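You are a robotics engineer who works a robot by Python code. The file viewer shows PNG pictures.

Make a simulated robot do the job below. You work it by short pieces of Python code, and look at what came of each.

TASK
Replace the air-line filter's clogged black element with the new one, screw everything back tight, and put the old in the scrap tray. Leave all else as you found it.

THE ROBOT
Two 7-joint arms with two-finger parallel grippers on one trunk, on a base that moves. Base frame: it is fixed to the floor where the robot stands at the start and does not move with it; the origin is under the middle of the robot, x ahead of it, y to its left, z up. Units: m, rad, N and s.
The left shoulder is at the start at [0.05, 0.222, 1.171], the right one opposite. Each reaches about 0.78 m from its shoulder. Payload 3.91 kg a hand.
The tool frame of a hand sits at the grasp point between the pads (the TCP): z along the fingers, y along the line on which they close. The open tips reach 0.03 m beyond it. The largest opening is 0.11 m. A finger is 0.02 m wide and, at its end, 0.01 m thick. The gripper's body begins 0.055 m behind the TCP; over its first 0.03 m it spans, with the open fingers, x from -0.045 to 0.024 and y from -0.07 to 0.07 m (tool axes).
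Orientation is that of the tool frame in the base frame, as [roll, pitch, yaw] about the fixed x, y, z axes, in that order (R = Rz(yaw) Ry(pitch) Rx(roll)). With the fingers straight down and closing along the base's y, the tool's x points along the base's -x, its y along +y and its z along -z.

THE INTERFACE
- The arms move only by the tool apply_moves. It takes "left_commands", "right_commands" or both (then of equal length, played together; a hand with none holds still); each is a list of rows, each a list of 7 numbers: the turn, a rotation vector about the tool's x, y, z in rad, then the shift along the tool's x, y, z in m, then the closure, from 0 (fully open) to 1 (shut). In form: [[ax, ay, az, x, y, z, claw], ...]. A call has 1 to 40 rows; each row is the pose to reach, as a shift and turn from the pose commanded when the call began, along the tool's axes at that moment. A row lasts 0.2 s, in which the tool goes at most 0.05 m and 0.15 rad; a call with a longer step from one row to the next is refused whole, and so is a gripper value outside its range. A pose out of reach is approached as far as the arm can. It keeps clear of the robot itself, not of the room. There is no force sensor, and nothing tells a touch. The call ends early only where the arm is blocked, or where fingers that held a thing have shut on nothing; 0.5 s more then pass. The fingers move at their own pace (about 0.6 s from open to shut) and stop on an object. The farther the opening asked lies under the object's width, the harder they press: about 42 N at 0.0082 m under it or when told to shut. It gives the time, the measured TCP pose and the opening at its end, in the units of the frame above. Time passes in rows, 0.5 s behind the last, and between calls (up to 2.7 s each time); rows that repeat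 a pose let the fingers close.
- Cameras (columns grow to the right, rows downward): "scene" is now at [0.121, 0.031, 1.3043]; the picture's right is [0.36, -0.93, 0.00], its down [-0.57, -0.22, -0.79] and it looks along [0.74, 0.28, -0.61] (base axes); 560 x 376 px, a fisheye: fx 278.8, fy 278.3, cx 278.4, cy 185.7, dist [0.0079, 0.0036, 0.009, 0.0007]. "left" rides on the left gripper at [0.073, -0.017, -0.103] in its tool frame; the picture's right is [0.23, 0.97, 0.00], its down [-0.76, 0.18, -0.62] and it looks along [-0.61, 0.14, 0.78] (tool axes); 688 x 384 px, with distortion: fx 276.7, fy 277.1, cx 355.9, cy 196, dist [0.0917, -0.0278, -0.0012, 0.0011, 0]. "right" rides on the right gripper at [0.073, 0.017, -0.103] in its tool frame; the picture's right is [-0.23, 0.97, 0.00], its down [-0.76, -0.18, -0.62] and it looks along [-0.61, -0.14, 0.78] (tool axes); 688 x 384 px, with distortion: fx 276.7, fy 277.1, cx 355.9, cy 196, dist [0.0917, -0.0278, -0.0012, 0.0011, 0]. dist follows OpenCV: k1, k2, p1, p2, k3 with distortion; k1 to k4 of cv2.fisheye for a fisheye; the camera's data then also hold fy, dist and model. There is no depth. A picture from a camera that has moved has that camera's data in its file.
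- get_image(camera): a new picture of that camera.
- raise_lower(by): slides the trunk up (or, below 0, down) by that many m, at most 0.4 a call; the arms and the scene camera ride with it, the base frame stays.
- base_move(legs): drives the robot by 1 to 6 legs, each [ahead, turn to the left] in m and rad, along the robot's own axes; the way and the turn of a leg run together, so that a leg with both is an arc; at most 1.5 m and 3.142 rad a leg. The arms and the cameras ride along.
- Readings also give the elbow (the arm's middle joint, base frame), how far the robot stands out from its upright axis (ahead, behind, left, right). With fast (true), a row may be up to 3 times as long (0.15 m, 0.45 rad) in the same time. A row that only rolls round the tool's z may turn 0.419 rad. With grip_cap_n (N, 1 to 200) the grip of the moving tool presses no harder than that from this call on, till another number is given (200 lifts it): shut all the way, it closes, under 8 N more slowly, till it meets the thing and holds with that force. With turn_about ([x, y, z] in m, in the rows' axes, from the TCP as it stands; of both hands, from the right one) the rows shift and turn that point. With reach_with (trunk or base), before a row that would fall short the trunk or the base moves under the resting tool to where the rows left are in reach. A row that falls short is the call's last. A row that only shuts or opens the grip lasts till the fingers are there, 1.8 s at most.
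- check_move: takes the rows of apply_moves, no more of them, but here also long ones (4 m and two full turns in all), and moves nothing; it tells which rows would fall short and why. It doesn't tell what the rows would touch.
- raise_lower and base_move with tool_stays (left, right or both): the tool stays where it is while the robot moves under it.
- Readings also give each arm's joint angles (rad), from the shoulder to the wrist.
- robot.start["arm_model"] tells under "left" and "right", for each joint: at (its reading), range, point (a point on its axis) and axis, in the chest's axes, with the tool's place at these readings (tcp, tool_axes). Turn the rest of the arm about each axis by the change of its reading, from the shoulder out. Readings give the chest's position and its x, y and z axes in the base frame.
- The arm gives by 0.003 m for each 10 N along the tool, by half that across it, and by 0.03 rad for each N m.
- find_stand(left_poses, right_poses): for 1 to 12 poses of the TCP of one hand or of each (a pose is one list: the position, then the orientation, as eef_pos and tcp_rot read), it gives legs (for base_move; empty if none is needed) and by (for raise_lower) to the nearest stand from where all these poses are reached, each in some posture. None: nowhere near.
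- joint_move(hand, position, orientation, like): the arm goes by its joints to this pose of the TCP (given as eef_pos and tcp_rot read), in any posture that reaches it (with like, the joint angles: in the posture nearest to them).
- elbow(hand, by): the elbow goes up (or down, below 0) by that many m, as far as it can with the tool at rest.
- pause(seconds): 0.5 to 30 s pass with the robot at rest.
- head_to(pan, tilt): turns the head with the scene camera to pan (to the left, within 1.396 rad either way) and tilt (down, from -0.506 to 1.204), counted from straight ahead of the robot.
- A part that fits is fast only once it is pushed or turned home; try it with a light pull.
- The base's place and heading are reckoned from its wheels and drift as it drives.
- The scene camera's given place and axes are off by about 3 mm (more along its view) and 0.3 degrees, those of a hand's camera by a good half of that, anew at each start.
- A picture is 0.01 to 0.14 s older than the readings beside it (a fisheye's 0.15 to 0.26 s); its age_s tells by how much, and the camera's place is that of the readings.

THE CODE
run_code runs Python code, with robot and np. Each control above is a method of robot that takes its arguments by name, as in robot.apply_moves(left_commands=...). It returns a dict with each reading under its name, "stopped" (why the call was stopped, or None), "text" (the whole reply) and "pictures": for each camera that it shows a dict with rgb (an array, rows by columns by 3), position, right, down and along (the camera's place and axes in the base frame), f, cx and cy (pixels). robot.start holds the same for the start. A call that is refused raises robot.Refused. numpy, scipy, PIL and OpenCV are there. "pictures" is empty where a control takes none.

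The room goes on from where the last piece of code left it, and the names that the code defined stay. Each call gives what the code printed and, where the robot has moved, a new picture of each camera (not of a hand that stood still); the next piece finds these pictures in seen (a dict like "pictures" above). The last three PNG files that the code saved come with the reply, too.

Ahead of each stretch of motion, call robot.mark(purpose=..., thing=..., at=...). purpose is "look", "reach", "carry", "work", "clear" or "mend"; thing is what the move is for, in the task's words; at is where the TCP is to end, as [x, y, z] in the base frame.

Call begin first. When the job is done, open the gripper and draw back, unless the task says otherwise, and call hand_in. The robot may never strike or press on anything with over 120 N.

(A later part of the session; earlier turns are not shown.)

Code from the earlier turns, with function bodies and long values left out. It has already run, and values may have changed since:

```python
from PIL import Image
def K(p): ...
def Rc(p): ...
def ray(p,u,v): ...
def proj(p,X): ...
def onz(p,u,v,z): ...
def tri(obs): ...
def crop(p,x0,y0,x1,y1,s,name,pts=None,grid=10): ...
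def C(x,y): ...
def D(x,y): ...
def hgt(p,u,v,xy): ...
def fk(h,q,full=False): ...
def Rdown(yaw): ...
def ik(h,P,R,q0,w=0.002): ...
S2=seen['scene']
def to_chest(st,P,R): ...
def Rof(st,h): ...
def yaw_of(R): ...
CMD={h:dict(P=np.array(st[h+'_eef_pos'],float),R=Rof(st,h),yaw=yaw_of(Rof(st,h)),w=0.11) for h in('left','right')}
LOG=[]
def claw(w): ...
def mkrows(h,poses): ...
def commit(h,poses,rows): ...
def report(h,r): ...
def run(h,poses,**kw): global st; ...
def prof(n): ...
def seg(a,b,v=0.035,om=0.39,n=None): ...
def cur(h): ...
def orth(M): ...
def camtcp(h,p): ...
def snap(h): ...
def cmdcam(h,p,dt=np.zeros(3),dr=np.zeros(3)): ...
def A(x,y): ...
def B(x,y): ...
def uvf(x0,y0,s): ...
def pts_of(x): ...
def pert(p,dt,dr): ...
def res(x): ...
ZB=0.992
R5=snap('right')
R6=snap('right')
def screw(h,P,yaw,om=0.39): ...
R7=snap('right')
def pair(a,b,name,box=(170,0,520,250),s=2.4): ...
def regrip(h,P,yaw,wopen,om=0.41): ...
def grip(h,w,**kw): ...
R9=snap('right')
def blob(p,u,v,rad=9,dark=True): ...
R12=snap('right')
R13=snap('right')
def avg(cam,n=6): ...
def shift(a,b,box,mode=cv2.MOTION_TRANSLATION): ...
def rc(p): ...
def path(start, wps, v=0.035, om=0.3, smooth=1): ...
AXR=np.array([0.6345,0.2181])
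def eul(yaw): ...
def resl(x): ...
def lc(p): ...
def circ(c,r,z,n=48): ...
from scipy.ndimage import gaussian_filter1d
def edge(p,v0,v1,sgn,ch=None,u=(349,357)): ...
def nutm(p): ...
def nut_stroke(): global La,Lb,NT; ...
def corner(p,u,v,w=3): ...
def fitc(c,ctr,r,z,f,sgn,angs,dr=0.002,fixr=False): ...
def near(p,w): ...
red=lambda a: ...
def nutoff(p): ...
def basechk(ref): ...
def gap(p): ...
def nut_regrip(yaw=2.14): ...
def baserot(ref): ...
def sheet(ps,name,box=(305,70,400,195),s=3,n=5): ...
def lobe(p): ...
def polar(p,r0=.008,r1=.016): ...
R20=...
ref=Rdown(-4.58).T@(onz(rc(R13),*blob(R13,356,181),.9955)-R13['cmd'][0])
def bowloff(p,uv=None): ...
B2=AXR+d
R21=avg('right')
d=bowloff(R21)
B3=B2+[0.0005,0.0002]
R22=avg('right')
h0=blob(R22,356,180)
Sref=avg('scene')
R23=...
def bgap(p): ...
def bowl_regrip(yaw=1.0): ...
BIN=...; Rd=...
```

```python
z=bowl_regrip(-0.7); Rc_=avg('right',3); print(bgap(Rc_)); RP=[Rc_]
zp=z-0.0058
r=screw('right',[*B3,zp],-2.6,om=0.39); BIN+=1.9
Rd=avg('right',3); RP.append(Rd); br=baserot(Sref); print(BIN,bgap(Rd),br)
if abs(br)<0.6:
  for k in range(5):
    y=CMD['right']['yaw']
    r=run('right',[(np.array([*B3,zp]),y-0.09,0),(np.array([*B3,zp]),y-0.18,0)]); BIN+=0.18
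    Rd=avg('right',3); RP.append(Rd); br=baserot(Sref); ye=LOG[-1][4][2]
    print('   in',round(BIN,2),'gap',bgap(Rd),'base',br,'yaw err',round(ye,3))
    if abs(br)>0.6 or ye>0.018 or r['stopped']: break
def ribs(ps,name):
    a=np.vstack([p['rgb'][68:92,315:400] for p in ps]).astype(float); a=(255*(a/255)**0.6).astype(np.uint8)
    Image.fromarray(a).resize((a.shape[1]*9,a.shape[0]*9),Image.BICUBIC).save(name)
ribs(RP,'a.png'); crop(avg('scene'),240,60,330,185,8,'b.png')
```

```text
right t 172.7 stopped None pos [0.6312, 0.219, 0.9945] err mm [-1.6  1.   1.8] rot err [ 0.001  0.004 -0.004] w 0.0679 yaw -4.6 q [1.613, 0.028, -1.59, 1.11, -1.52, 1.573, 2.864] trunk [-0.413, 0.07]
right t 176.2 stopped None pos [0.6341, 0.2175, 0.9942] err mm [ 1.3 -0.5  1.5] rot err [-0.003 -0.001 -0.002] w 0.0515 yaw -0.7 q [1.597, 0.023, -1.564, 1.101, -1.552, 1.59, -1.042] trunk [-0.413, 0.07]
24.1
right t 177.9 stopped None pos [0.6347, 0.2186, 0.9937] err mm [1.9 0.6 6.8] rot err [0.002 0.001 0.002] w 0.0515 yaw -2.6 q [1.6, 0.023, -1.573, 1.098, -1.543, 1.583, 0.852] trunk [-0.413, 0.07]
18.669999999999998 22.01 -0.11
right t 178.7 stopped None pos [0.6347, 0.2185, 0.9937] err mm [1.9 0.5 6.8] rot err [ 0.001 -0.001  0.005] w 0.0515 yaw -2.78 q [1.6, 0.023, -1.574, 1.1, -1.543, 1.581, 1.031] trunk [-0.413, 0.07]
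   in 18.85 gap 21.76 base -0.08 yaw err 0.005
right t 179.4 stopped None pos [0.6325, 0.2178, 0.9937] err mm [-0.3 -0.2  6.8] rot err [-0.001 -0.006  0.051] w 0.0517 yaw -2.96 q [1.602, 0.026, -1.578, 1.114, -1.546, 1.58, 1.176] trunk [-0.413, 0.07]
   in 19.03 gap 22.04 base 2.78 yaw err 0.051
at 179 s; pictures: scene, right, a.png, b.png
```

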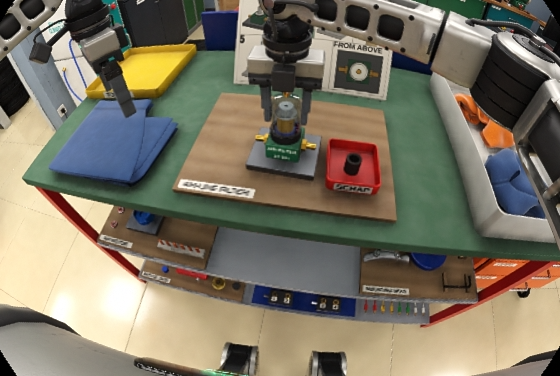

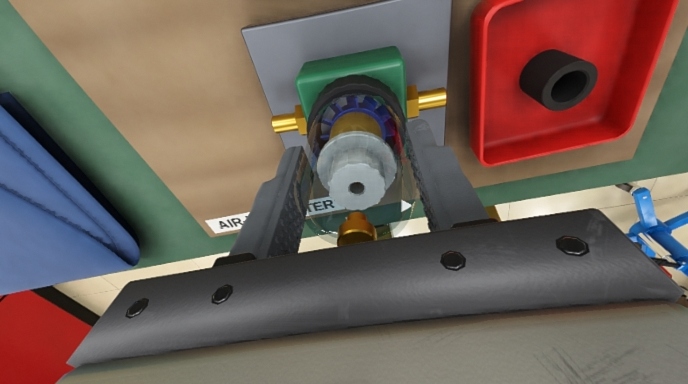

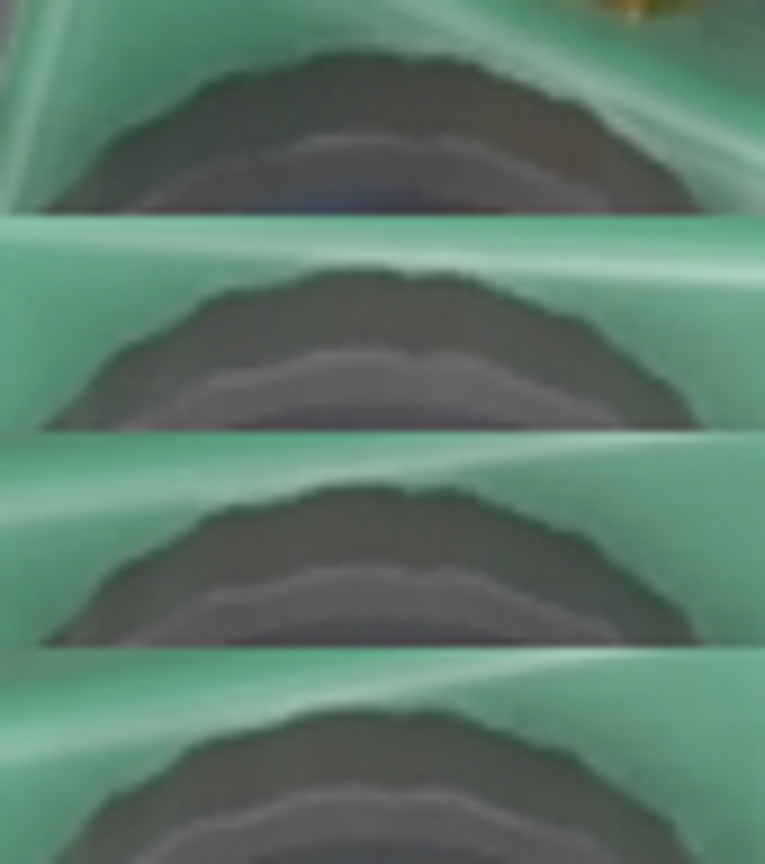

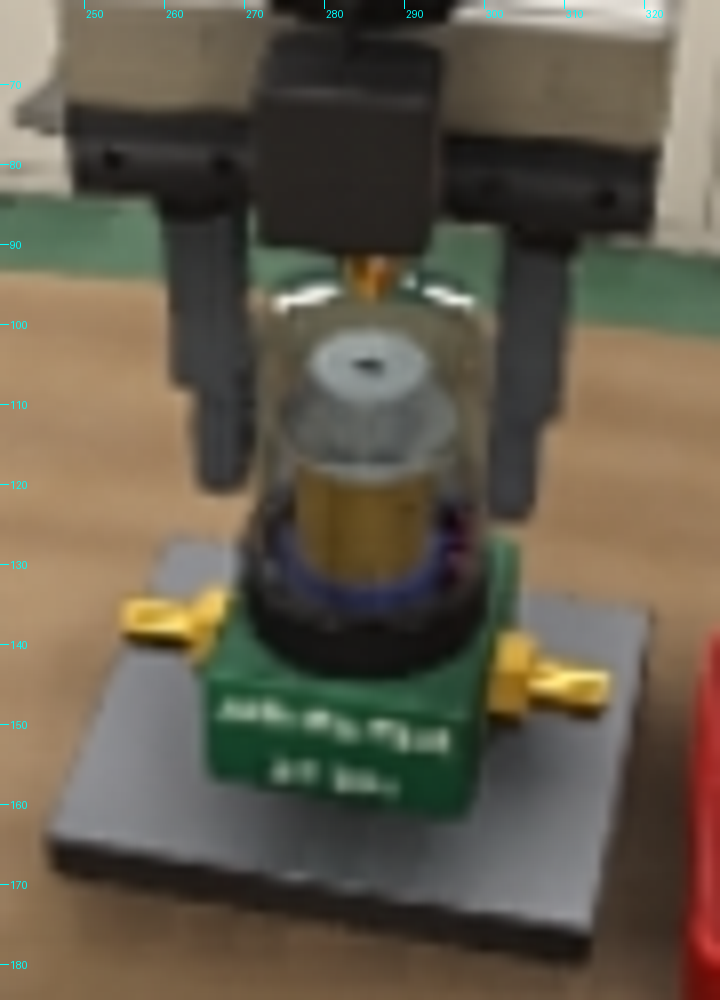

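```python
y=CMD['right']['yaw']+0.047
r=run('right',[(np.array([*B3,zp+0.002]),y,0),(np.array([*B3,0.992]),y,0),(np.array([*B3,0.9952]),y,0)]); snap('right')
Rd=avg('right',3); g=bgap(Rd); print(g,blob(Rd,356,187),blob(RP[-1],356,187),baserot(Sref))
if abs(blob(Rd,356,187)[1]-blob(RP[-1],356,187)[1])<1.2:
    robot.mark(purpose='clear',thing='filter bowl',at=[0.60,-0.05,1.11])
    run('right',[(np.array([*B3,0.994]),y,0.085)])
    R30=avg('right')
    ps=path(cur('right'),[([*B3,1.095],y,.1,0.025),([0.60,-0.05,1.11],y+0.9,.11)],om=0.14)
    t=robot.check_move(right_commands=mkrows('right',ps))['text']; print(t)
    if 'every row' in t: r=run('right',ps)
    pair(R5,R30,'b.png',box=(270,20,450,250),s=2.8)
S11=avg('scene'); pair(S2,S11,'a.png',box=(200,80,400,200),s=5.5)
```

```text
right t 180.1 stopped None pos [0.6326, 0.2178, 0.9937] err mm [-0.2 -0.2 -1.5] rot err [-0.001 -0.006  0.004] w 0.0518 yaw -2.913 q [1.604, 0.028, -1.578, 1.117, -1.545, 1.58, 1.178] trunk [-0.413, 0.07]
 cam-tcp [0.6315 0.2182 0.9921] minus cmd mm [-1.3  0.2 -3.1] z axis [ 0.0041 -0.0016 -1.    ]
21.8 [356.4369 187.7937] [356.3715 187.5462] 3.73
right t 180.9 stopped None pos [0.6335, 0.2178, 0.9939] err mm [ 0.7 -0.2 -0.1] rot err [-0.    -0.001  0.002] w 0.0848 yaw -2.913 q [1.606, 0.024, -1.574, 1.107, -1.539, 1.587, 1.171] trunk [-0.413, 0.07]
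every row is in reach
right t 184.0 stopped None pos [0.6003, -0.0508, 1.1113] err mm [ 0.3 -0.8  1.3] rot err [-0.003 -0.001  0.   ] w 0.1098 yaw -2.013 q [1.819, 0.913, -1.417, 1.957, -1.292, 1.834, 0.288] trunk [-0.413, 0.07]
at 184 s; pictures: scene, right, b.png, a.png
```

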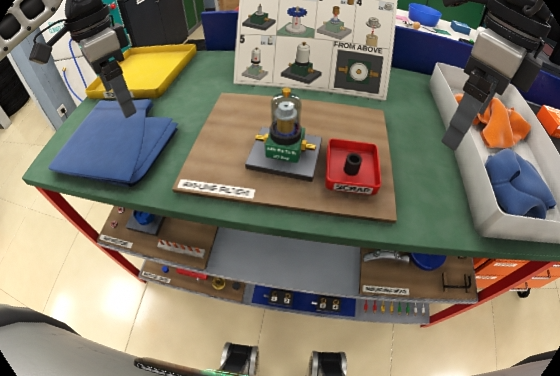

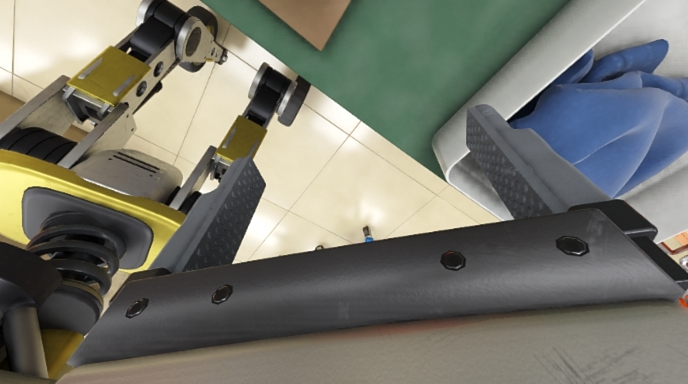

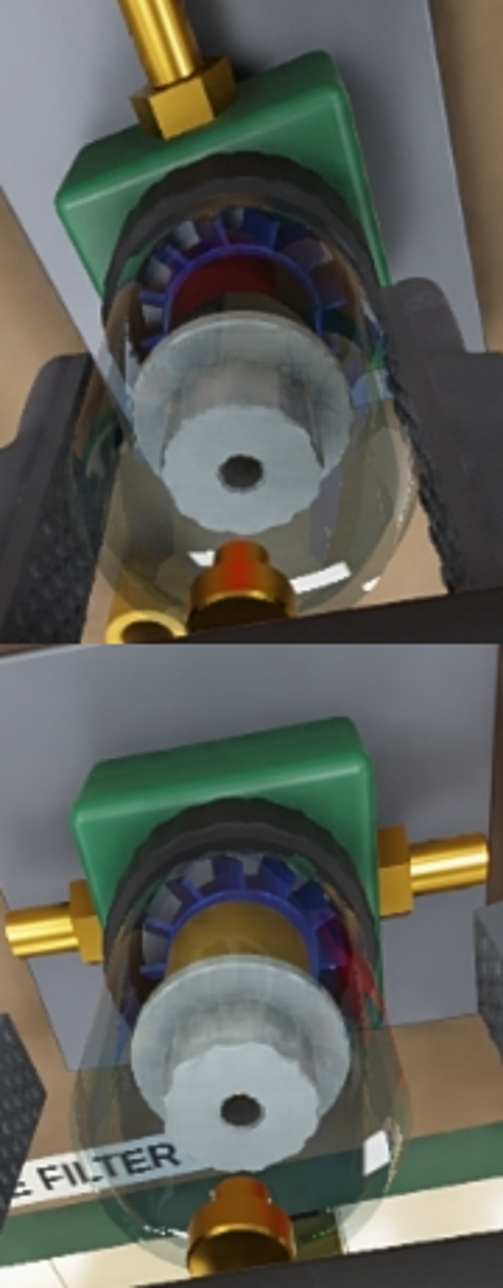

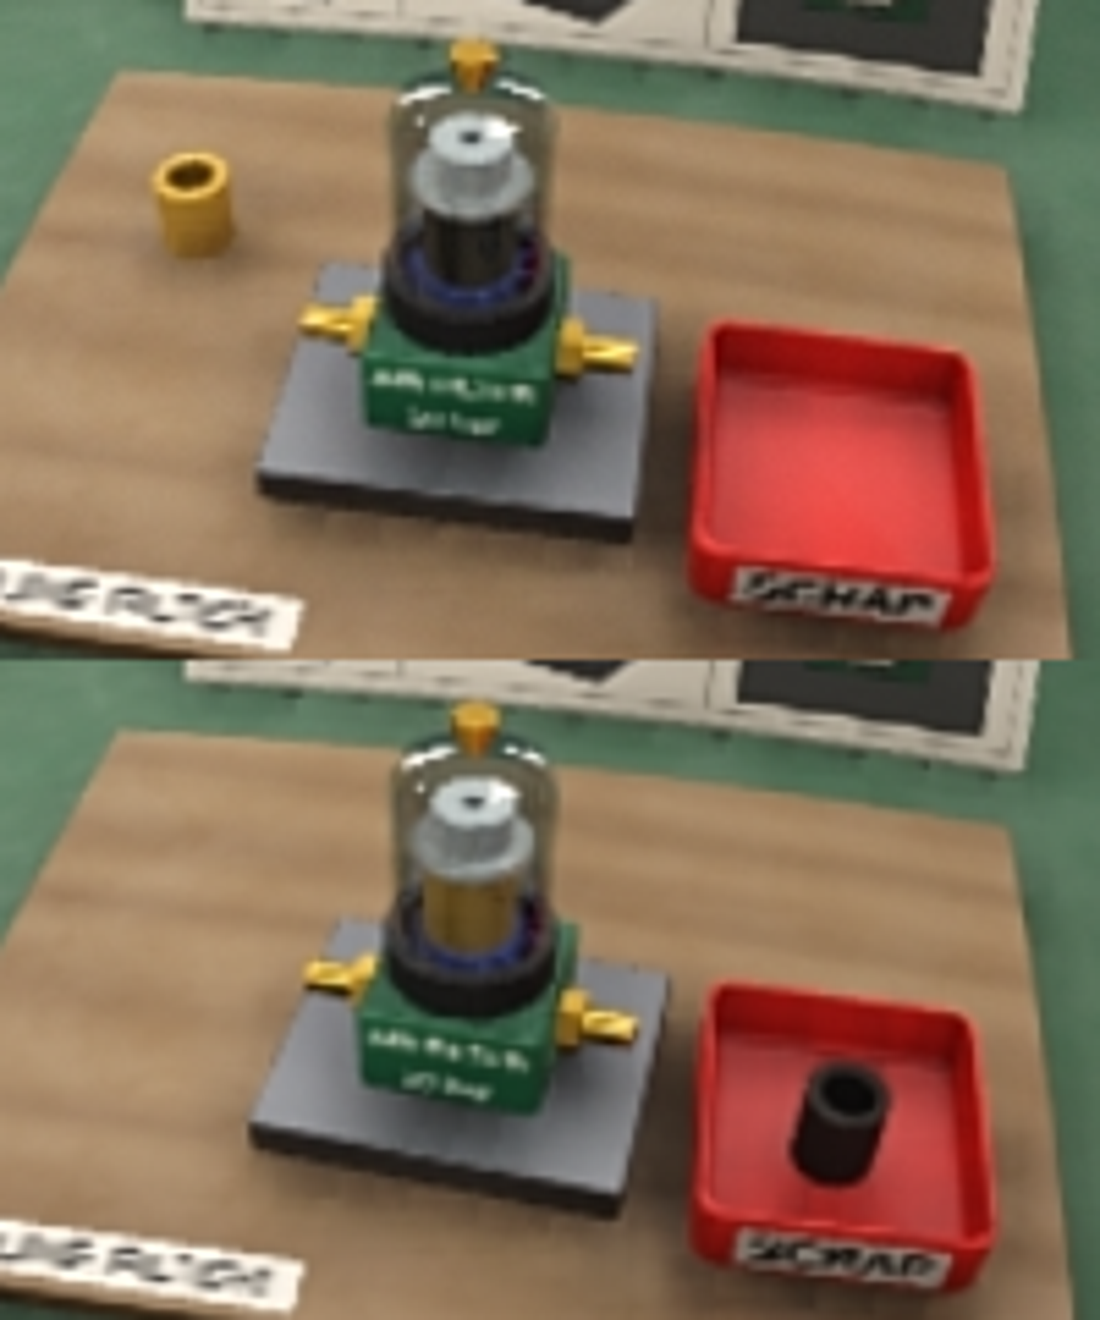

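Request:
hand_in()

```text
Handed in.
```

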